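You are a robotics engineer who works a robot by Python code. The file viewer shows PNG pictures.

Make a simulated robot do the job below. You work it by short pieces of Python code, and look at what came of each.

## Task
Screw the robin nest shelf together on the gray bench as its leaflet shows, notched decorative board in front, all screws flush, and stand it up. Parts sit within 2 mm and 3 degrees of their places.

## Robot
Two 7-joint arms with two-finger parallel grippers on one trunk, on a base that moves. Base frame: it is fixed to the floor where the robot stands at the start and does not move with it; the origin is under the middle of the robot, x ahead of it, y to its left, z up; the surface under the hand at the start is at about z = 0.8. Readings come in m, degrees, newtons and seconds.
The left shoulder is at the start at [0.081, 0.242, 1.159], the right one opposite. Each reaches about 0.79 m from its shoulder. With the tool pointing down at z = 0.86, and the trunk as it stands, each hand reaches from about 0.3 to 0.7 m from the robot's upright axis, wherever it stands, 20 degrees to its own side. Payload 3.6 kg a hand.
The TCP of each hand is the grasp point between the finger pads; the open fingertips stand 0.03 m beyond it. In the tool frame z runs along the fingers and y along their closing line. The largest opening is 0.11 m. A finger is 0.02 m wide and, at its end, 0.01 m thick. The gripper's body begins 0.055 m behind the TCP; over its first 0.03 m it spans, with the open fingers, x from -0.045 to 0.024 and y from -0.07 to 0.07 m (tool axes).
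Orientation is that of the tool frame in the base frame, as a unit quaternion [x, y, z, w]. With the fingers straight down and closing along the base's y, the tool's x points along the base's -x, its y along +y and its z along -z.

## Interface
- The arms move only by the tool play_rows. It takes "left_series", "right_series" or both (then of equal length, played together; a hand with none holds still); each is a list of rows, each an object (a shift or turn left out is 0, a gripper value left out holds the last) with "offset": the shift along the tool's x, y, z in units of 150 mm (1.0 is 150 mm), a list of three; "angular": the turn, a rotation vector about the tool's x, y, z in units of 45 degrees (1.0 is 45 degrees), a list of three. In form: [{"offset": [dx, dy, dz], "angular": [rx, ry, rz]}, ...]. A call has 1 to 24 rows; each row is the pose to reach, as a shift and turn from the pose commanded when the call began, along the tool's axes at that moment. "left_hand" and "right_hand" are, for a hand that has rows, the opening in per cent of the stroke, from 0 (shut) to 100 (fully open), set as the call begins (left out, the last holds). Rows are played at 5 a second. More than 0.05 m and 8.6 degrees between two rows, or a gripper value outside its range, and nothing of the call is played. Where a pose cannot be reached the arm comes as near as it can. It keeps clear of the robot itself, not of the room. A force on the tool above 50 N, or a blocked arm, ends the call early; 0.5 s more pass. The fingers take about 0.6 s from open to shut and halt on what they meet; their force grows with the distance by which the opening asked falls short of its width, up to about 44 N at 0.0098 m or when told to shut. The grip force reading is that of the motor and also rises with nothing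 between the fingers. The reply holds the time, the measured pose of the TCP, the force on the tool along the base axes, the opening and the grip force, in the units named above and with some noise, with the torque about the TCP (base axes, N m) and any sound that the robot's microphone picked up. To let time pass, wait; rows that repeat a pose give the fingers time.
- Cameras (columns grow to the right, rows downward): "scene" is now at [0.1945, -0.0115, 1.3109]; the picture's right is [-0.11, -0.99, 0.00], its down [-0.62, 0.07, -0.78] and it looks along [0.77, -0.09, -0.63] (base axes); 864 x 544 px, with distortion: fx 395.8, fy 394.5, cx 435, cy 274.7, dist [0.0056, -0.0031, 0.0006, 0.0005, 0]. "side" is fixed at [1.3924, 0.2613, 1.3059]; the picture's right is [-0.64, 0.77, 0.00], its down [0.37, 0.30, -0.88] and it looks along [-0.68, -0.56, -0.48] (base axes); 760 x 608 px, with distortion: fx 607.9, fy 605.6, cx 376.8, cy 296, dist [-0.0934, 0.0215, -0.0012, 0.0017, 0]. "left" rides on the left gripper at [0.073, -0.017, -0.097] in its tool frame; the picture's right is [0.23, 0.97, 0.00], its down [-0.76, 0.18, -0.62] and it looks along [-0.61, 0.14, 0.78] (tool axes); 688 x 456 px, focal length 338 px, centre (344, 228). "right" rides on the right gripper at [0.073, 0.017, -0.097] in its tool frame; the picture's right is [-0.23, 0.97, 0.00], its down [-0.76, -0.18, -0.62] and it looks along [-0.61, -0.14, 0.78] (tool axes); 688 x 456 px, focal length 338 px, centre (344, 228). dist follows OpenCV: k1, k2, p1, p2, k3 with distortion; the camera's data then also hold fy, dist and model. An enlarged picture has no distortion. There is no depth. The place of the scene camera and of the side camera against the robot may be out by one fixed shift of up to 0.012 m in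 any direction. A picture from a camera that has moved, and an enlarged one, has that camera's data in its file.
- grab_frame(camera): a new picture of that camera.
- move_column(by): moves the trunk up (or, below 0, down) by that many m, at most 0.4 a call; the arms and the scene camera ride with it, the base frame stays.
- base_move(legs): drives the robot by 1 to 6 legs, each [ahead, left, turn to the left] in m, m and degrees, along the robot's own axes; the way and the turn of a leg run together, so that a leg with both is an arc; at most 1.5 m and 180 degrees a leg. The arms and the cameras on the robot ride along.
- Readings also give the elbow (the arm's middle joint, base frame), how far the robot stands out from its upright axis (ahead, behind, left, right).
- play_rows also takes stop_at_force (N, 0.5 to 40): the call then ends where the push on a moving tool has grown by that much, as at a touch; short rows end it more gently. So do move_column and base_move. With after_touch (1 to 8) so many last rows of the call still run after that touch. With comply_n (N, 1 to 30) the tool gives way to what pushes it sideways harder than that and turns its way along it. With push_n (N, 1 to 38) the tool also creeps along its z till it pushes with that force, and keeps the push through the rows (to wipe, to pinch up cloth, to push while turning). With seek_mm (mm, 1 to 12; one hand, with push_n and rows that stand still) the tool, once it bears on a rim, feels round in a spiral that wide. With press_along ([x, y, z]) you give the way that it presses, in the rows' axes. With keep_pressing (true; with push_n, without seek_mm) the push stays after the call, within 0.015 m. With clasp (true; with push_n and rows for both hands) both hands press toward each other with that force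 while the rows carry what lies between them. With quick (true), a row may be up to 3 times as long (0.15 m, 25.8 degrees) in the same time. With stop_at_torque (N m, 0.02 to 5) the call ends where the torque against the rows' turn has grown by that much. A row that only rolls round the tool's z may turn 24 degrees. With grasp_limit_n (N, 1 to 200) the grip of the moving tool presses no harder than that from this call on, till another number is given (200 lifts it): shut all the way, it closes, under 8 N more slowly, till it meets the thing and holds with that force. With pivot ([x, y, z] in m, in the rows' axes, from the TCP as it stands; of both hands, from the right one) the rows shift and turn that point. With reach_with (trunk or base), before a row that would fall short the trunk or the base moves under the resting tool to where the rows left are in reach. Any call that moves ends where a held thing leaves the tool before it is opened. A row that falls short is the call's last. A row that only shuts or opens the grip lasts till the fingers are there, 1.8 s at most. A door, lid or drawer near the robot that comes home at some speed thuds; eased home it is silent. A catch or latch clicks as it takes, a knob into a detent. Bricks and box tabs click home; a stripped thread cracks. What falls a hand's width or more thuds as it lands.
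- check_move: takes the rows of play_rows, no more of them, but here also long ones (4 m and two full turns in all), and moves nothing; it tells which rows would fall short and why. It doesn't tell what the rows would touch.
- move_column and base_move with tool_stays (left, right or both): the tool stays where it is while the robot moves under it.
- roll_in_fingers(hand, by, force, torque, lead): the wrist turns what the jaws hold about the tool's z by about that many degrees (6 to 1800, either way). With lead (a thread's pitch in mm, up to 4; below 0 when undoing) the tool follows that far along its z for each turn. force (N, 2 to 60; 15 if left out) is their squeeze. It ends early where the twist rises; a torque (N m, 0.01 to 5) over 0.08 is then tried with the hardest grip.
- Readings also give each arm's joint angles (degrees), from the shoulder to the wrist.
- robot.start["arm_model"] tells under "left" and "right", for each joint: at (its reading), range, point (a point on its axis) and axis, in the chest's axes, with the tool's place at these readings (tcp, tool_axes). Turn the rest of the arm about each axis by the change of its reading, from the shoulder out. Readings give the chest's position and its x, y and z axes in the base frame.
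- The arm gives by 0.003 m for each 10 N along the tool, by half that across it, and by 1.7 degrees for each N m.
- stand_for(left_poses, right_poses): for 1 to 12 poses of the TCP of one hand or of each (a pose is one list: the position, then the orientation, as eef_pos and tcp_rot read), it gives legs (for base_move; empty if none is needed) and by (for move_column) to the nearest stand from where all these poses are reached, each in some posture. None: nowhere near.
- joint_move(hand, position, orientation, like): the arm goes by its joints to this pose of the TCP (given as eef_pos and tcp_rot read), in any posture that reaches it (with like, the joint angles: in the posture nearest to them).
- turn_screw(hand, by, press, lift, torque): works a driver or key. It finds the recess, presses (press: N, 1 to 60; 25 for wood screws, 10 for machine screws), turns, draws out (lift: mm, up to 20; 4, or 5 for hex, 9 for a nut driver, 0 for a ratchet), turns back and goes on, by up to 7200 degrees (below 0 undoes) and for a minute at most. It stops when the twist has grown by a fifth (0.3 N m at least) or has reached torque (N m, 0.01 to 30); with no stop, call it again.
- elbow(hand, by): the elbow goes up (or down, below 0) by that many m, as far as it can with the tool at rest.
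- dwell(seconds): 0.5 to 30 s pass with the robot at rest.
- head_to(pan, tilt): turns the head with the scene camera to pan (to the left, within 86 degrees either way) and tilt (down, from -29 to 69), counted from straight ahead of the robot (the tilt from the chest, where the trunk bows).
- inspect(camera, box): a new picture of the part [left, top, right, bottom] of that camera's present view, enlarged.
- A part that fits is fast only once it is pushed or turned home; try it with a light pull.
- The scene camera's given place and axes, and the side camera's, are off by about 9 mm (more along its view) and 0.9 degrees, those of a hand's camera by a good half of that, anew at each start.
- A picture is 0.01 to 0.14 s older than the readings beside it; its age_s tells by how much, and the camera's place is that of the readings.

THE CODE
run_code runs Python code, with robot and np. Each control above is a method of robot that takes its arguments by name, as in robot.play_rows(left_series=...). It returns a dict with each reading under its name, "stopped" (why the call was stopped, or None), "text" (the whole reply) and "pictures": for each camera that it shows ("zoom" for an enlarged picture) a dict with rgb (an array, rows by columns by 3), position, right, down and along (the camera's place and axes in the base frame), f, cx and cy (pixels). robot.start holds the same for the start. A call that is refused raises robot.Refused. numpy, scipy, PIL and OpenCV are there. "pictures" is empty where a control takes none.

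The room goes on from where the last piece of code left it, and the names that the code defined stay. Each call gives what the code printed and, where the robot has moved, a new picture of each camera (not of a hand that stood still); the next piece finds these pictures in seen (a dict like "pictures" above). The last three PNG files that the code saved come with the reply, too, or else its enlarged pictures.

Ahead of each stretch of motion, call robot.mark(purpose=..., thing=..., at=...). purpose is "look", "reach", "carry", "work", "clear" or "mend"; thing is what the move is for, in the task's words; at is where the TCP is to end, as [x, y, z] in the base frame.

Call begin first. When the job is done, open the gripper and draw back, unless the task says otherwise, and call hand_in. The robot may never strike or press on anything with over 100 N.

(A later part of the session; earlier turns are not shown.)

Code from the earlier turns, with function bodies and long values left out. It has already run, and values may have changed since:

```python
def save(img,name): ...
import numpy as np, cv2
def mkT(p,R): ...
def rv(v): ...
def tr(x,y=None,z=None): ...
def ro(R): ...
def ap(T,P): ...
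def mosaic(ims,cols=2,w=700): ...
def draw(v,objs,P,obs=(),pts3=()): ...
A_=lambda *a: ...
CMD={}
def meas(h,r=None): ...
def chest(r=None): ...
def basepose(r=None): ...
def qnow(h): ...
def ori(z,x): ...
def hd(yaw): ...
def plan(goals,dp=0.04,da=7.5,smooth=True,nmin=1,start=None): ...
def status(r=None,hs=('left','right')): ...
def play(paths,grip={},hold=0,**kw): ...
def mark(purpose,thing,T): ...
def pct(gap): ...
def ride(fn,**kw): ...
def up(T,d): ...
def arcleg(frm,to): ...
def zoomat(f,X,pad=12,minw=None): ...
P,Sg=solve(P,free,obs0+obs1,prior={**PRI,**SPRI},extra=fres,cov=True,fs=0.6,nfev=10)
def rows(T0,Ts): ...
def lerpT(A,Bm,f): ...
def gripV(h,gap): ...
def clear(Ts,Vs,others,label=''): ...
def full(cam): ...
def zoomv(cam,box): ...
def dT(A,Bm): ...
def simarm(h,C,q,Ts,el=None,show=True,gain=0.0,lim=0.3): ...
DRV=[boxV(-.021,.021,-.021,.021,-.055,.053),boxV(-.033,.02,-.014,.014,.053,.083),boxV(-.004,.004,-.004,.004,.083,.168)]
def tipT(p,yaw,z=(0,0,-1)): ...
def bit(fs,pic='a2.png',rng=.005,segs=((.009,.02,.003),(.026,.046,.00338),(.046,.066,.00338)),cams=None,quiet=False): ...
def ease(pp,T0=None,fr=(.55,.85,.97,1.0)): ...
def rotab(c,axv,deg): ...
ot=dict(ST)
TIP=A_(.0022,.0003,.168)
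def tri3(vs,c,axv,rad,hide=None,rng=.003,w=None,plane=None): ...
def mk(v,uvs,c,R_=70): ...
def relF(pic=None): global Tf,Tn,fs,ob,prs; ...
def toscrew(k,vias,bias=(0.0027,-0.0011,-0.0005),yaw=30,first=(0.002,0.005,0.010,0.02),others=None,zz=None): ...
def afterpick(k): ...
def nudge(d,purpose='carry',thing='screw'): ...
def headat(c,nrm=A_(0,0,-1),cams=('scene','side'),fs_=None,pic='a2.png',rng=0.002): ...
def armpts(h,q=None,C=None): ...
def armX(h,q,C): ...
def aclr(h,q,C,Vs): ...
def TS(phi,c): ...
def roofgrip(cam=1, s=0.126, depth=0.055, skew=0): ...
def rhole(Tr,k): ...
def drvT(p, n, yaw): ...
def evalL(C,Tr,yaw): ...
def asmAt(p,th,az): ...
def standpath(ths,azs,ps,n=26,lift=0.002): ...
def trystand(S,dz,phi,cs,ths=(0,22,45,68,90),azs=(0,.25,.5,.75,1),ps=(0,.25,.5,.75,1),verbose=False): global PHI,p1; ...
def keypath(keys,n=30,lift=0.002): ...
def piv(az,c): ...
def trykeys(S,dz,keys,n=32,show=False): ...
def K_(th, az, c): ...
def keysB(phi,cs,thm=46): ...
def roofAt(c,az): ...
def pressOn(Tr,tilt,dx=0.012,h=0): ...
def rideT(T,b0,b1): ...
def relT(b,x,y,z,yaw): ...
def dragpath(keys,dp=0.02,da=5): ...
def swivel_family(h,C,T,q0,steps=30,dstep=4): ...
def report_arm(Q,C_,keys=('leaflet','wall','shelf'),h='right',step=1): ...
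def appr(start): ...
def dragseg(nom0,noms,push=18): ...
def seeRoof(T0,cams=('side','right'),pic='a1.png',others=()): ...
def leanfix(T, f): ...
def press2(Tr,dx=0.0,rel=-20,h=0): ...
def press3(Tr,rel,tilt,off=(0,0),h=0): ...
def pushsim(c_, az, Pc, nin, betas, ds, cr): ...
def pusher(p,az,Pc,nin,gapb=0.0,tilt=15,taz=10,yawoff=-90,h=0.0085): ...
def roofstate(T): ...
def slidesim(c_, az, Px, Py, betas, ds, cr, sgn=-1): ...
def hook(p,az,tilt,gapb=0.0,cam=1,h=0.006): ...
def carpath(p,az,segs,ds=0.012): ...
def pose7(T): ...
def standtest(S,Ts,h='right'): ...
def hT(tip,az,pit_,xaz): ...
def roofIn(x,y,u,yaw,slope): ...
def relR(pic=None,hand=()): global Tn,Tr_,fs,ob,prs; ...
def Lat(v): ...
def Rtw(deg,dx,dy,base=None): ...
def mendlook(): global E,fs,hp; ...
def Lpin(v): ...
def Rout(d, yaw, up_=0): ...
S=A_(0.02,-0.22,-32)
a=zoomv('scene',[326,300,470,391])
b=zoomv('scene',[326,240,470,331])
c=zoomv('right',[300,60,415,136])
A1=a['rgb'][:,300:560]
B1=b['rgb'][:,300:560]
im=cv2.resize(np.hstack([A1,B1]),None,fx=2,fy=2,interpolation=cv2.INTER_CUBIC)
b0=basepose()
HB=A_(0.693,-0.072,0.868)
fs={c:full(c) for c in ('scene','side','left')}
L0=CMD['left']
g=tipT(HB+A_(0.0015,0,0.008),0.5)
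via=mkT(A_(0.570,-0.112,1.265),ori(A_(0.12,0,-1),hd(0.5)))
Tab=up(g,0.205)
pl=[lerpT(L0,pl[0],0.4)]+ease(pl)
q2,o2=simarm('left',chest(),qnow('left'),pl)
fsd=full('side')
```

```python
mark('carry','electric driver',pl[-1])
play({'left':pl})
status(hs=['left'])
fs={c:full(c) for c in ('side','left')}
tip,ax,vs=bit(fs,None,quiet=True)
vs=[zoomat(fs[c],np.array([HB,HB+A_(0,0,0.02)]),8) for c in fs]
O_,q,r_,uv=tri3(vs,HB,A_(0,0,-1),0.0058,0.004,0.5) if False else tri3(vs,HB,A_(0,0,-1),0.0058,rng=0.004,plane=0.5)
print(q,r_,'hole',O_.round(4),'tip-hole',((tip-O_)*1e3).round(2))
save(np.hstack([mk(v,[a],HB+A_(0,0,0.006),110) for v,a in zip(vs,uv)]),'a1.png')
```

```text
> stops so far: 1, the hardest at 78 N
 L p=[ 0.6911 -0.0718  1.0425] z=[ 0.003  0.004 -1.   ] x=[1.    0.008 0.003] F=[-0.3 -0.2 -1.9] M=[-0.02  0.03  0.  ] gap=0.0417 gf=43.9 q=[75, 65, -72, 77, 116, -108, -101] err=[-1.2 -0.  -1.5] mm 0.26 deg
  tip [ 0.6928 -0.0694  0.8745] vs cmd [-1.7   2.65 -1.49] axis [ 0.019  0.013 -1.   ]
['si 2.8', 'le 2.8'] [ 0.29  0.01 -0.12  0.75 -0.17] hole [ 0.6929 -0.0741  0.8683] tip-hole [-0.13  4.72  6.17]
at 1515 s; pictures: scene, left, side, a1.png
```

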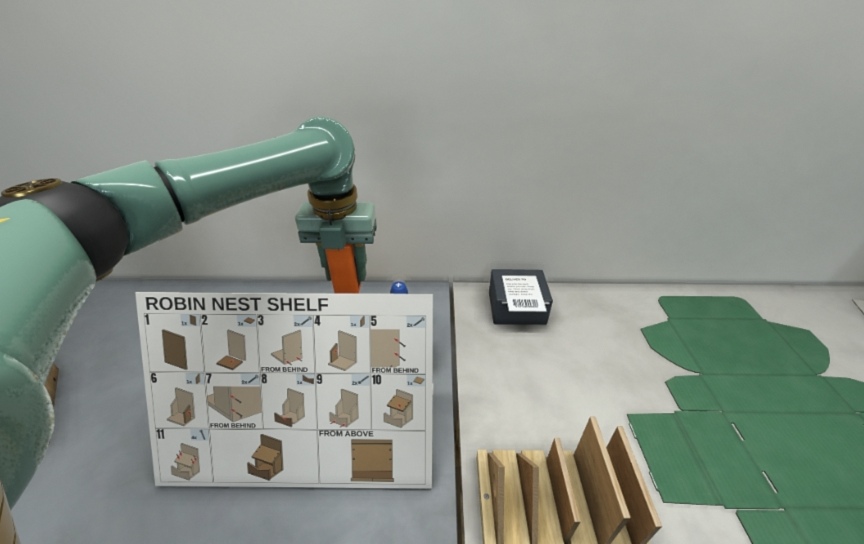

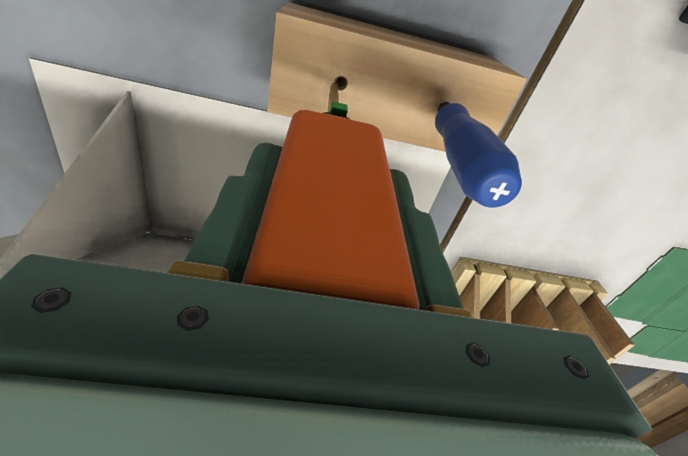

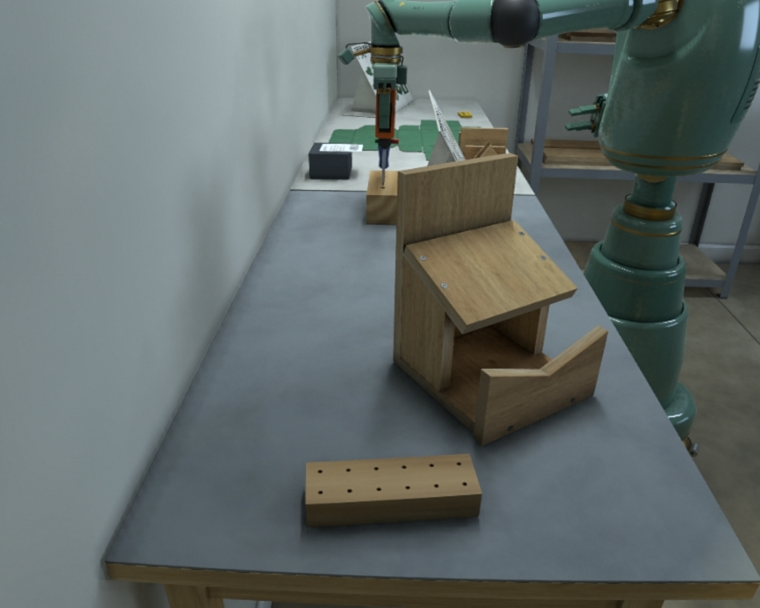

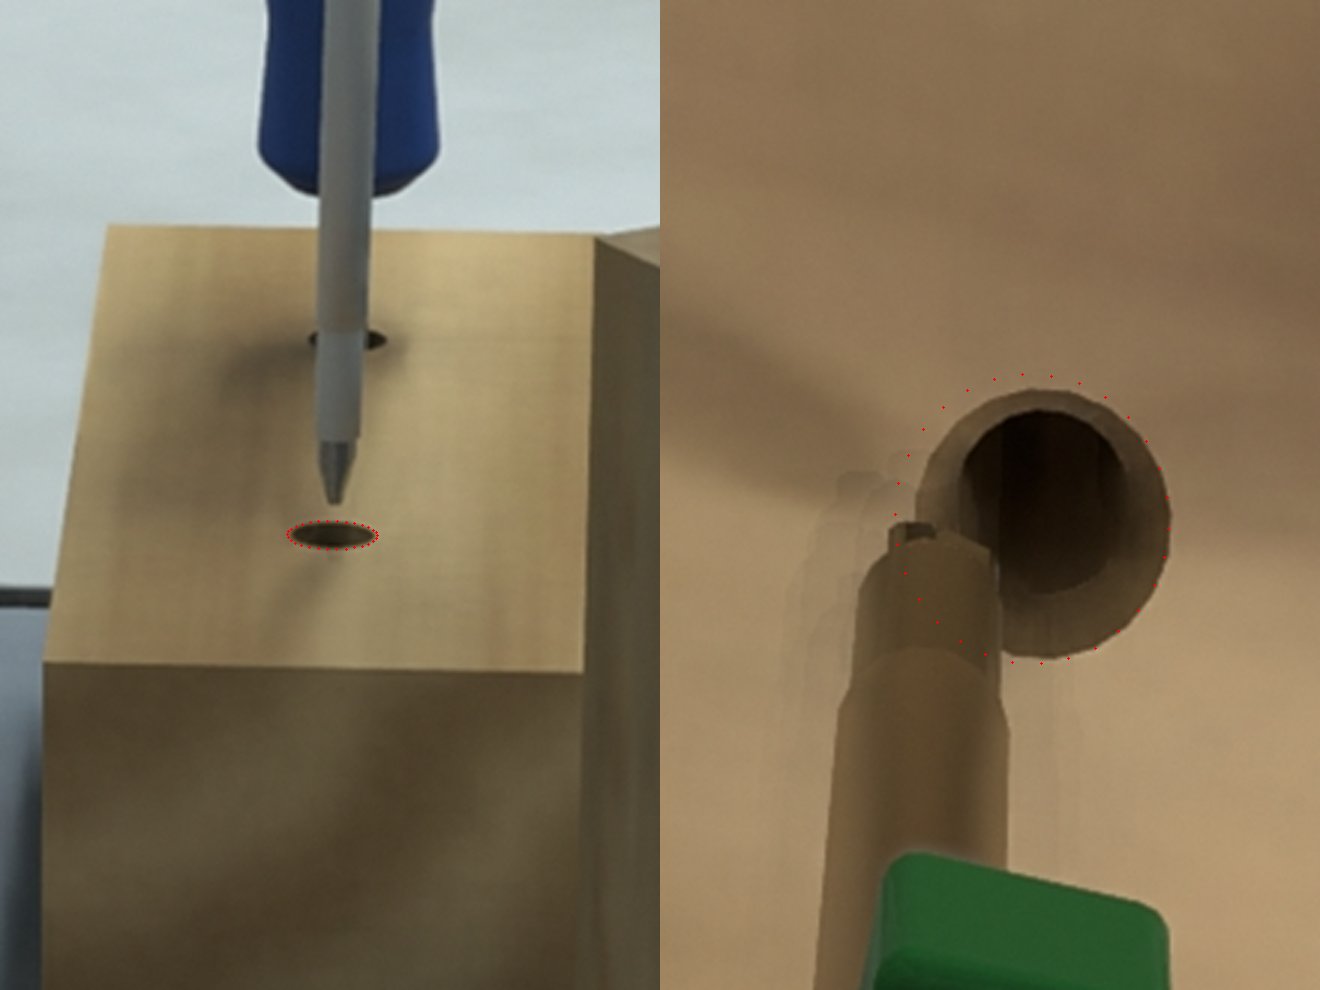

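```python
L0=CMD['left']
Rfix=rotab(A_(0.016,0.012,-1)/np.linalg.norm(A_(0.016,0.012,-1)),A_(0,0,-1))
Rfix=np.array(Rfix)[:3,:3]
g=tr(0.0,-0.0048,-0.001)@tr(*tip)@ro(Rfix)@tr(*(-tip))@L0
print(dT(g,L0), g[:3,2].round(3))
mark('carry','electric driver',g)
play({'left':[lerpT(L0,g,f) for f in (0.5,0.9,1.0)]})
def holelook():
    global tip,ax,O_
    fs={c:full(c) for c in ('side','left')}
    tip,ax,vs=bit(fs,None,quiet=True)
    vs=[zoomat(fs[c],np.array([HB,HB+A_(0,0,0.02)]),8) for c in fs]
    O_,q,r_,uv=tri3(vs,HB+A_(0,-0.002,0),A_(0,0,-1),0.0054,rng=0.002,plane=0.5)
    print(q,r_,'hole',O_.round(4),'tip-hole',((tip-O_)*1e3).round(2))
    save(np.hstack([mk(v,[a],HB+A_(0,0,0.006),110) for v,a in zip(vs,uv)]),'a1.png')
holelook()
```

```text
Traceback (most recent call last):
  File "code393", line 2, in <module>
    Rfix=rotab(A_(0.016,0.012,-1)/np.linalg.norm(A_(0.016,0.012,-1)),A_(0,0,-1))
TypeError: rotab() missing 1 required positional argument: 'deg'
at 1515 s; pictures: none, as the robot has not moved
```

```python
L0=CMD['left']
a_=A_(0.016,0.012,-1); a_/=np.linalg.norm(a_)
Rfix=rv(np.cross(a_,A_(0,0,-1)))
print((Rfix@a_).round(4))
g=tr(0.0,-0.0048,-0.001)@tr(*tip)@ro(Rfix)@tr(*(-tip))@L0
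print(dT(g,L0), g[:3,2].round(3))
mark('carry','electric driver',g)
play({'left':[lerpT(L0,g,f) for f in (0.5,0.9,1.0)]})
def holelook():
    global tip,ax,O_
    fs={c:full(c) for c in ('side','left')}
    tip,ax,vs=bit(fs,None,quiet=True)
    vs=[zoomat(fs[c],np.array([HB,HB+A_(0,0,0.02)]),8) for c in fs]
    O_,q,r_,uv=tri3(vs,HB+A_(0,-0.002,0),A_(0,0,-1),0.0054,rng=0.002,plane=0.5)
    print(q,r_,'hole',O_.round(4),'tip-hole',((tip-O_)*1e3).round(2))
    save(np.hstack([mk(v,[a],HB+A_(0,0,0.006),110) for v,a in zip(vs,uv)]),'a1.png')
holelook(); status(hs=['left'])
```

```text
[ 0.  0. -1.]
dp [ 2.71 -2.77 -1.  ] mm, dr [-0.69  0.92  0.  ] deg [-0.016 -0.012 -1.   ]
  > stops so far: 1, the hardest at 78 N
  tip [ 0.6934 -0.0748  0.8734] vs cmd [-1.09  1.95 -1.62] axis [-0.01  -0.002 -1.   ]
['si 2.7', 'le 1.5'] [ 0.28 -0.05 -0.07  0.73 -0.07] hole [ 0.6929 -0.0749  0.8681] tip-hole [0.5  0.05 5.24]
 L p=[ 0.6949 -0.075   1.0414] z=[-0.02 -0.01 -1.  ] x=[ 1.     0.008 -0.02 ] F=[-0.3 -0.6 -3.9] M=[-0.02 -0.03  0.01] gap=0.0417 gf=44.2 q=[75, 63, -72, 74, 118, -109, -102] err=[-0.1 -0.5 -1.6] mm 0.25 deg
at 1516 s; pictures: scene, left, side, a1.png
```

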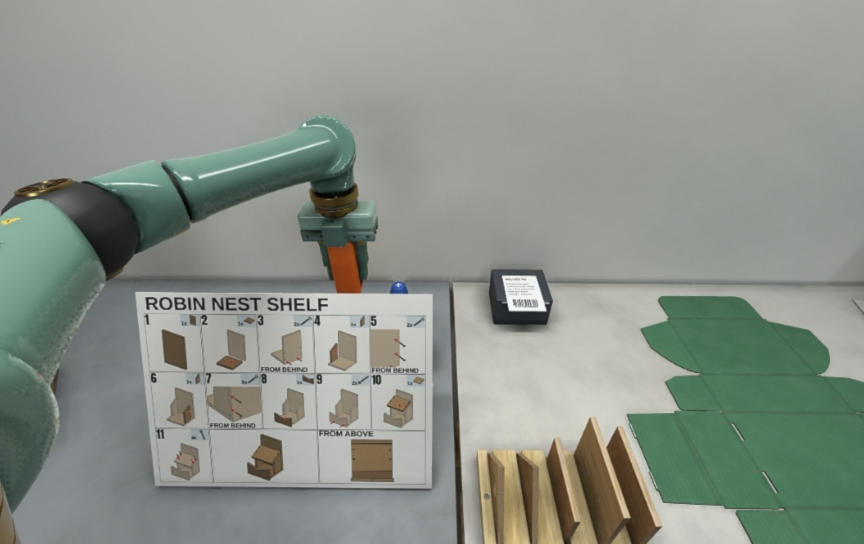

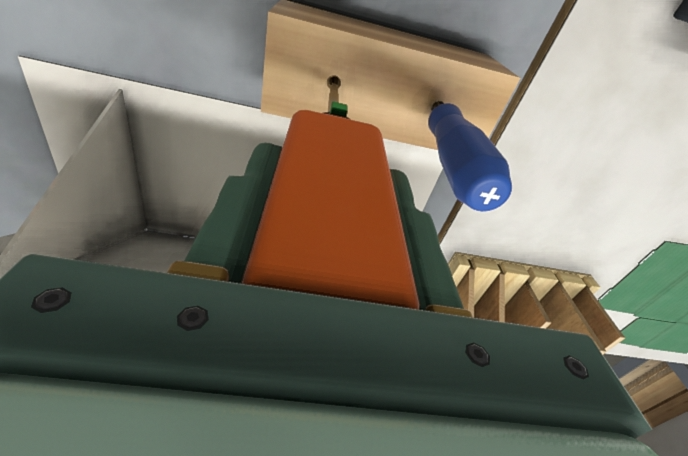

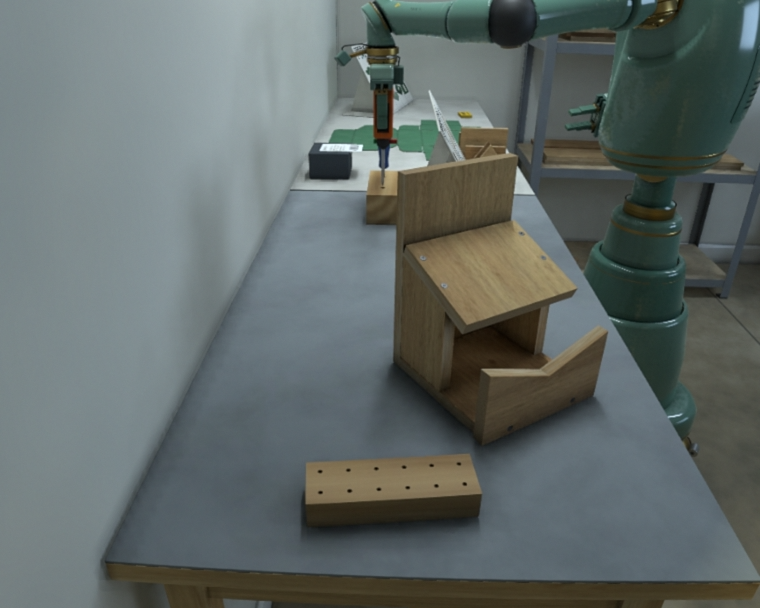

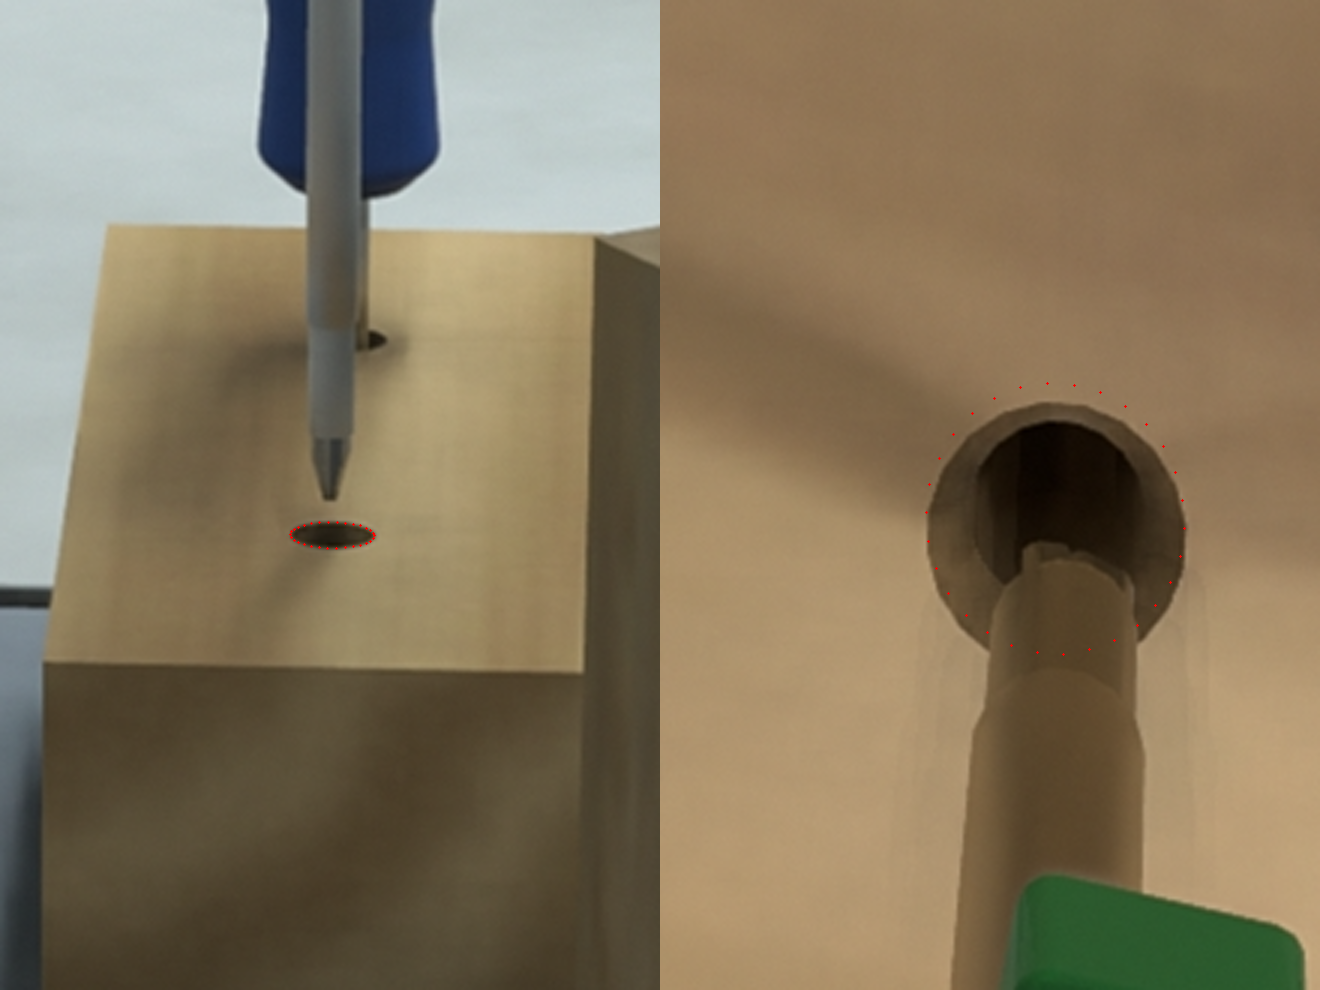

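```python
L0=CMD['left']
a_=A_(-0.006,-0.002,-1); a_/=np.linalg.norm(a_)
L1=tr(-0.0003,0,0)@tr(*tip)@ro(rv(np.cross(a_,A_(0,0,-1))))@tr(*(-tip))@L0
ds=[0.004,0.008,0.012]+list(np.arange(0.017,0.066,0.005))+[0.065,0.0675,0.069,0.070]
pp=[up(lerpT(L0,L1,min(1,(i+1)/3)),-d) for i,d in enumerate(ds)]
mark('carry','electric driver',pp[-1])
play({'left':pp},stop_at_force=4)
status(hs=['left'])
fs={c:full(c) for c in ('side','left')}
save(mosaic([zoomat(fs[c],np.array([HB,HB+A_(0,0,0.06)]),8)['rgb'] for c in fs],2,760),'a1.png')
```

```text
> stops so far: 1, the hardest at 78 N
 L p=[ 0.6928 -0.0752  0.9728] z=[-0.005 -0.007 -1.   ] x=[ 1.     0.01  -0.005] F=[ 0.2 -0.  -1.5] M=[ 0.   -0.06  0.  ] gap=0.0417 gf=43.7 q=[67, 61, -71, 71, 110, -97, -108] err=[-0.9 -0.4 -0.2] mm 0.32 deg
at 1519 s; pictures: scene, left, side, a1.png
```

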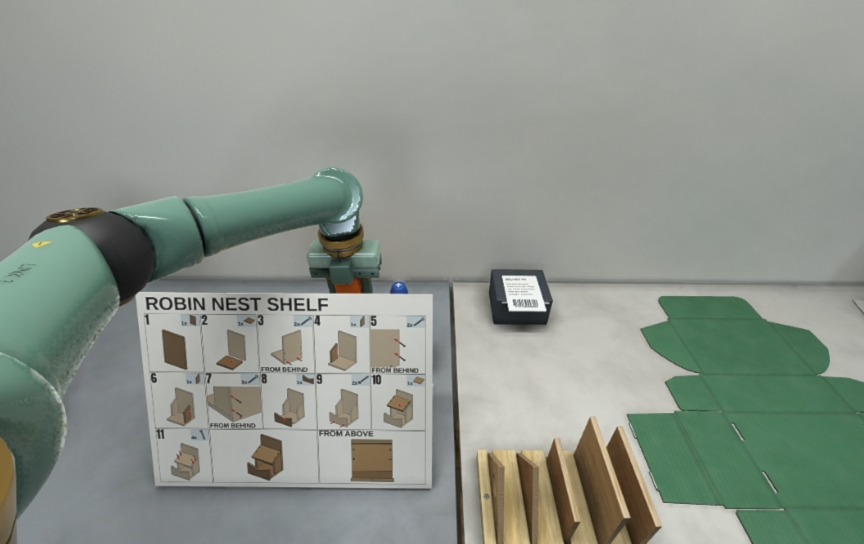

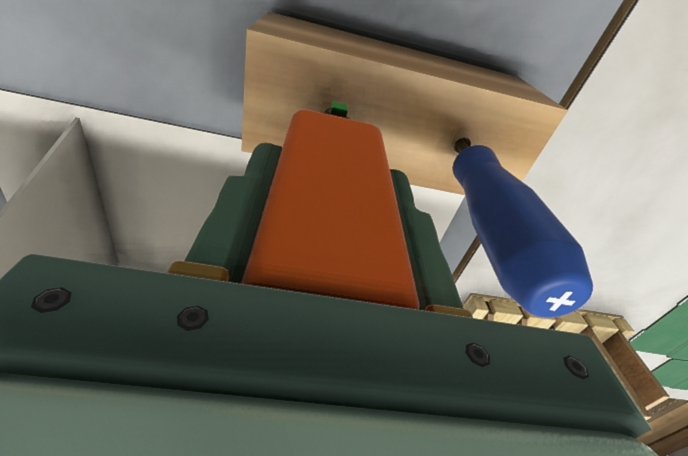

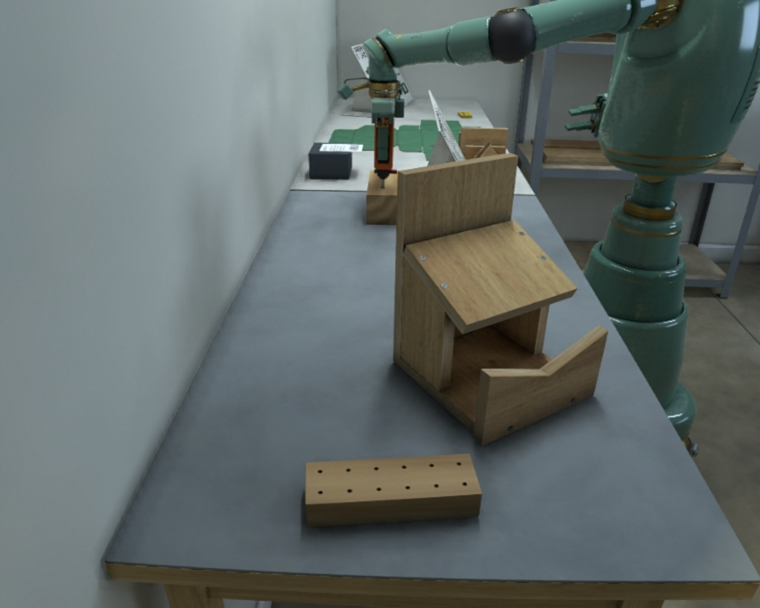

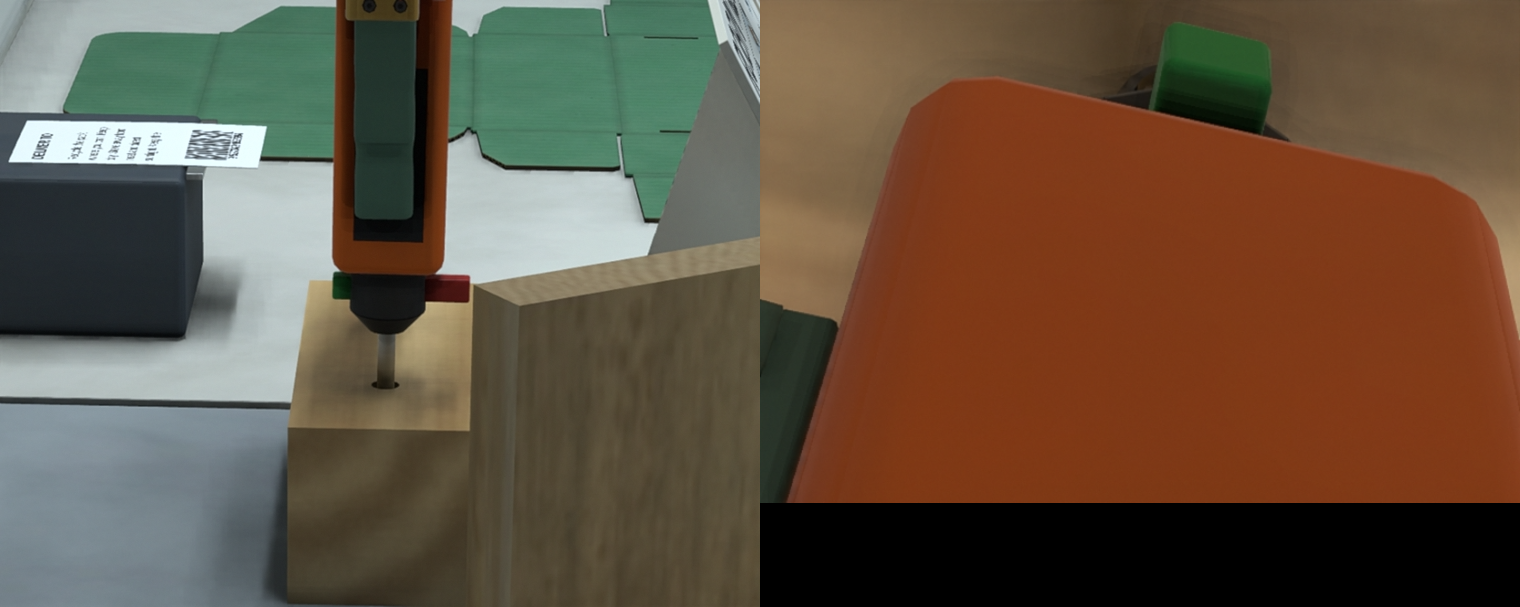

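```python
L0=CMD['left']
pre=[L0,up(L0,0.0005),up(L0,0.001),up(L0,0.008),up(L0,0.028),up(L0,0.058),up(L0,0.095)]
via=mkT(A_(0.685,-0.078,1.135),ori(A_(0,0,-1),hd(0.5)))
via2=mkT(A_(0.59,-0.09,1.165),ori(A_(0,0,-1),hd(0.5)))
g=mkT(A_(0.44,-0.105,1.16),ori(A_(0,0,-1),hd(0.5)))
pl=pre+ease(plan({'left':[via,via2,g]},dp=0.04,start={'left':pre[-1]})['left'])
ot['drv']=[ap(meas('left'),v) for v in DRV]
clear(pl[3:],gripV('left',0.066),{k_:ot[k_] for k_ in ['leaflet','sdriver','wall','drv']})
simarm('left',chest(),qnow('left'),pl)
c=robot.check_move(left_series=rows(L0,pl)); print(c['text'][:200])
if c['text'].startswith('every'):
    mark('clear','electric driver',g)
    play({'left':pl},grip={'left':pct(0.066)})
    status()
    fs={c:full(c) for c in ('side','right')}
    save(mosaic([zoomat(fs['side'],np.array([HB+A_(0.05,0,-0.07),HB+A_(-0.05,0,0.17)]),8)['rgb']],1,760),'a1.png')
```

```text
clear  16 {'leaflet': '47@0', 'sdriver': '21@0', 'wall': '148@0', 'drv': '8@0'}
L err 0.000 end [100, 82, -81, 139, 145, -123, -46] min [67, 61, -81, 71, 110, -129, -109] max [100, 82, -71, 139, 145, -97, -46] elbow [0.41 0.18 1.3 ] wrist [ 0.44 -0.1   1.35]
every row is in reach
  > stops so far: 1, the hardest at 78 N
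 L p=[ 0.4397 -0.1061  1.159 ] z=[ 0.003 -0.001 -1.   ] x=[1.    0.01  0.003] F=[-0.1 -0.9 -0.5] M=[-0.01 -0.    0.  ] gap=0.0657 gf=0.1 q=[93, 82, -73, 139, 145, -125, -45] err=[-0.3 -1.1 -1. ] mm 0.17 deg
 R p=[ 0.1686 -0.4514  0.9605] z=[ 0.957  0.267 -0.109] x=[ 0.288 -0.892  0.347] F=[-0.2  0.1 -0.1] M=[-0.   -0.05  0.02] gap=0.0363 gf=0.1 q=[31, 63, -103, 128, -80, -50, 24] err=[-0.4 -0.3 -0. ] mm 0.00 deg
at 1524 s; pictures: scene, left, side, a1.png
```

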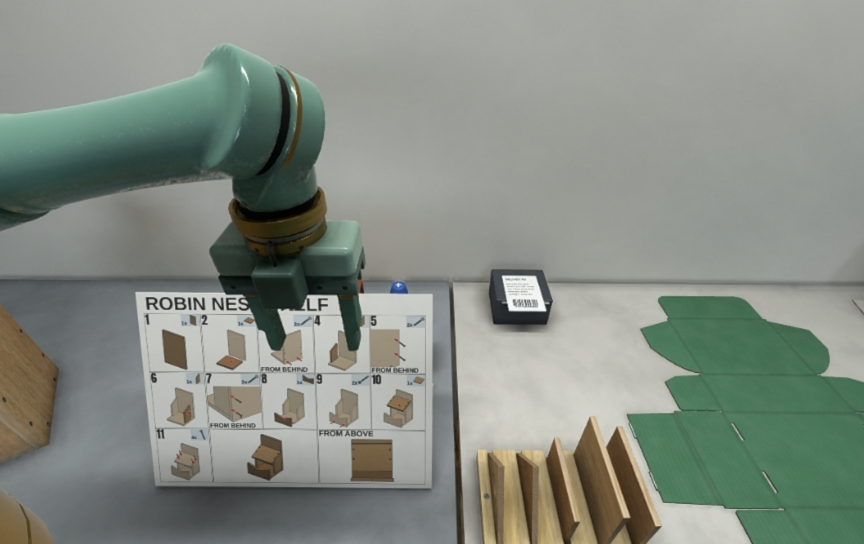

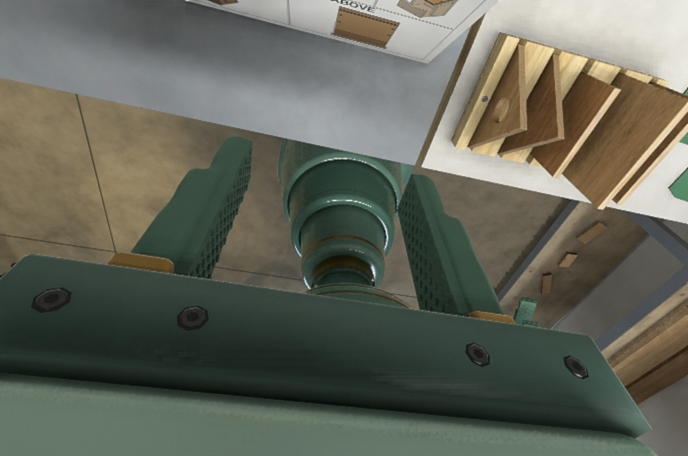

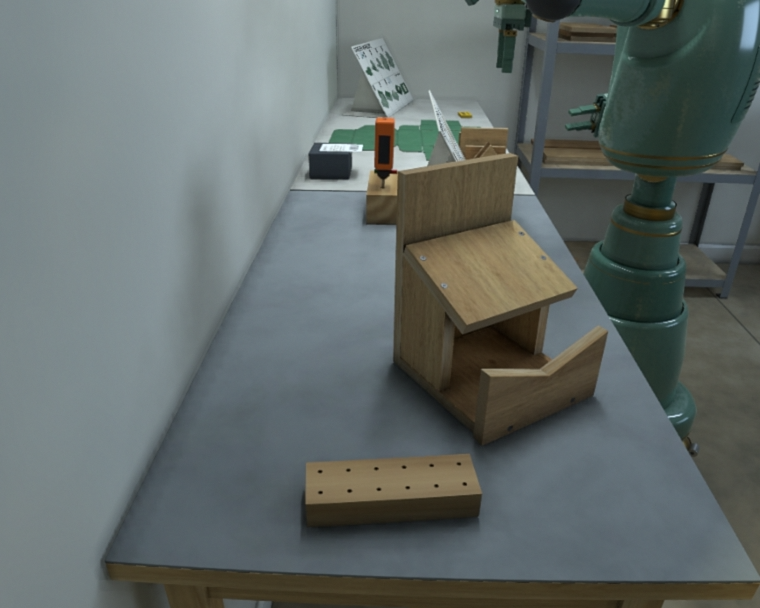

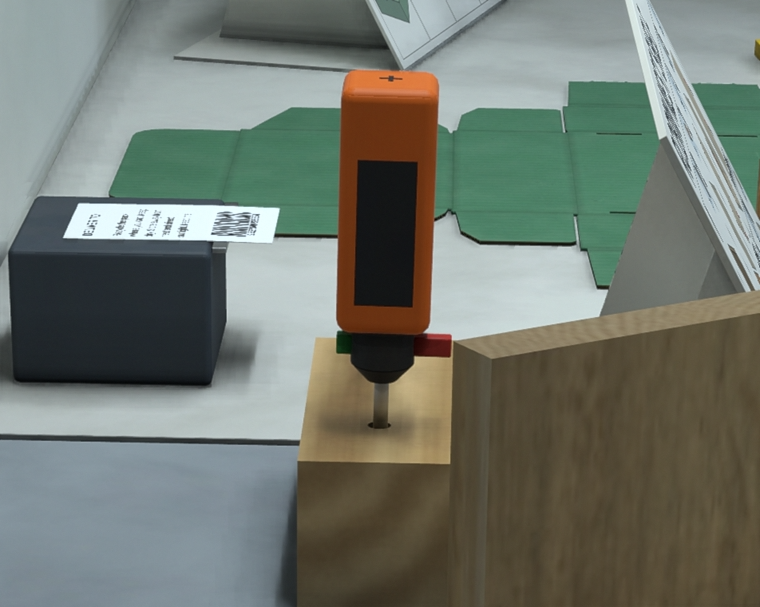

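```python
s0=robot.start['pictures']['side']['rgb'] if 'pictures' in robot.start else robot.start['side']['rgb']
s1=full('side')['rgb']
save(np.hstack([s0,s1]),'a1.png')
save(zoomv('side',[360,140,660,460])['rgb'],'a2.png')
```

```text
at 1524 s; pictures: a1.png, a2.png
```

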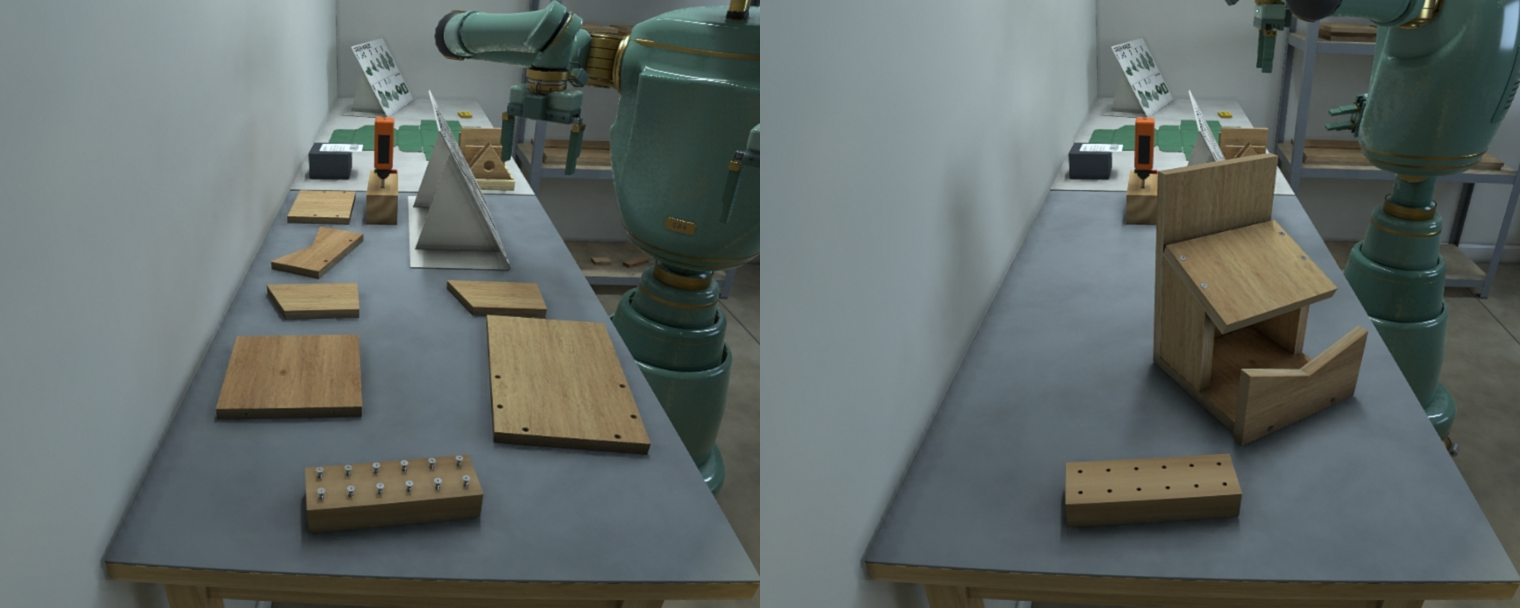

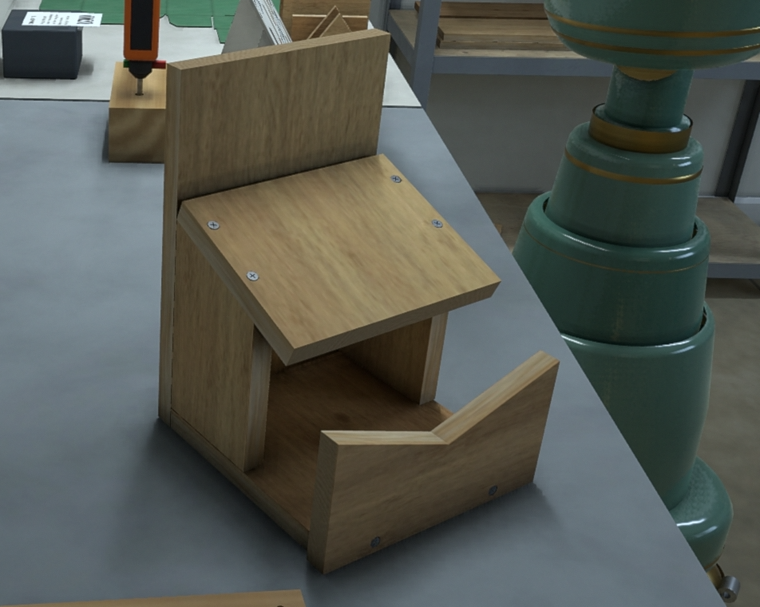

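Request:
hand_in()

```text
Handed in.
```

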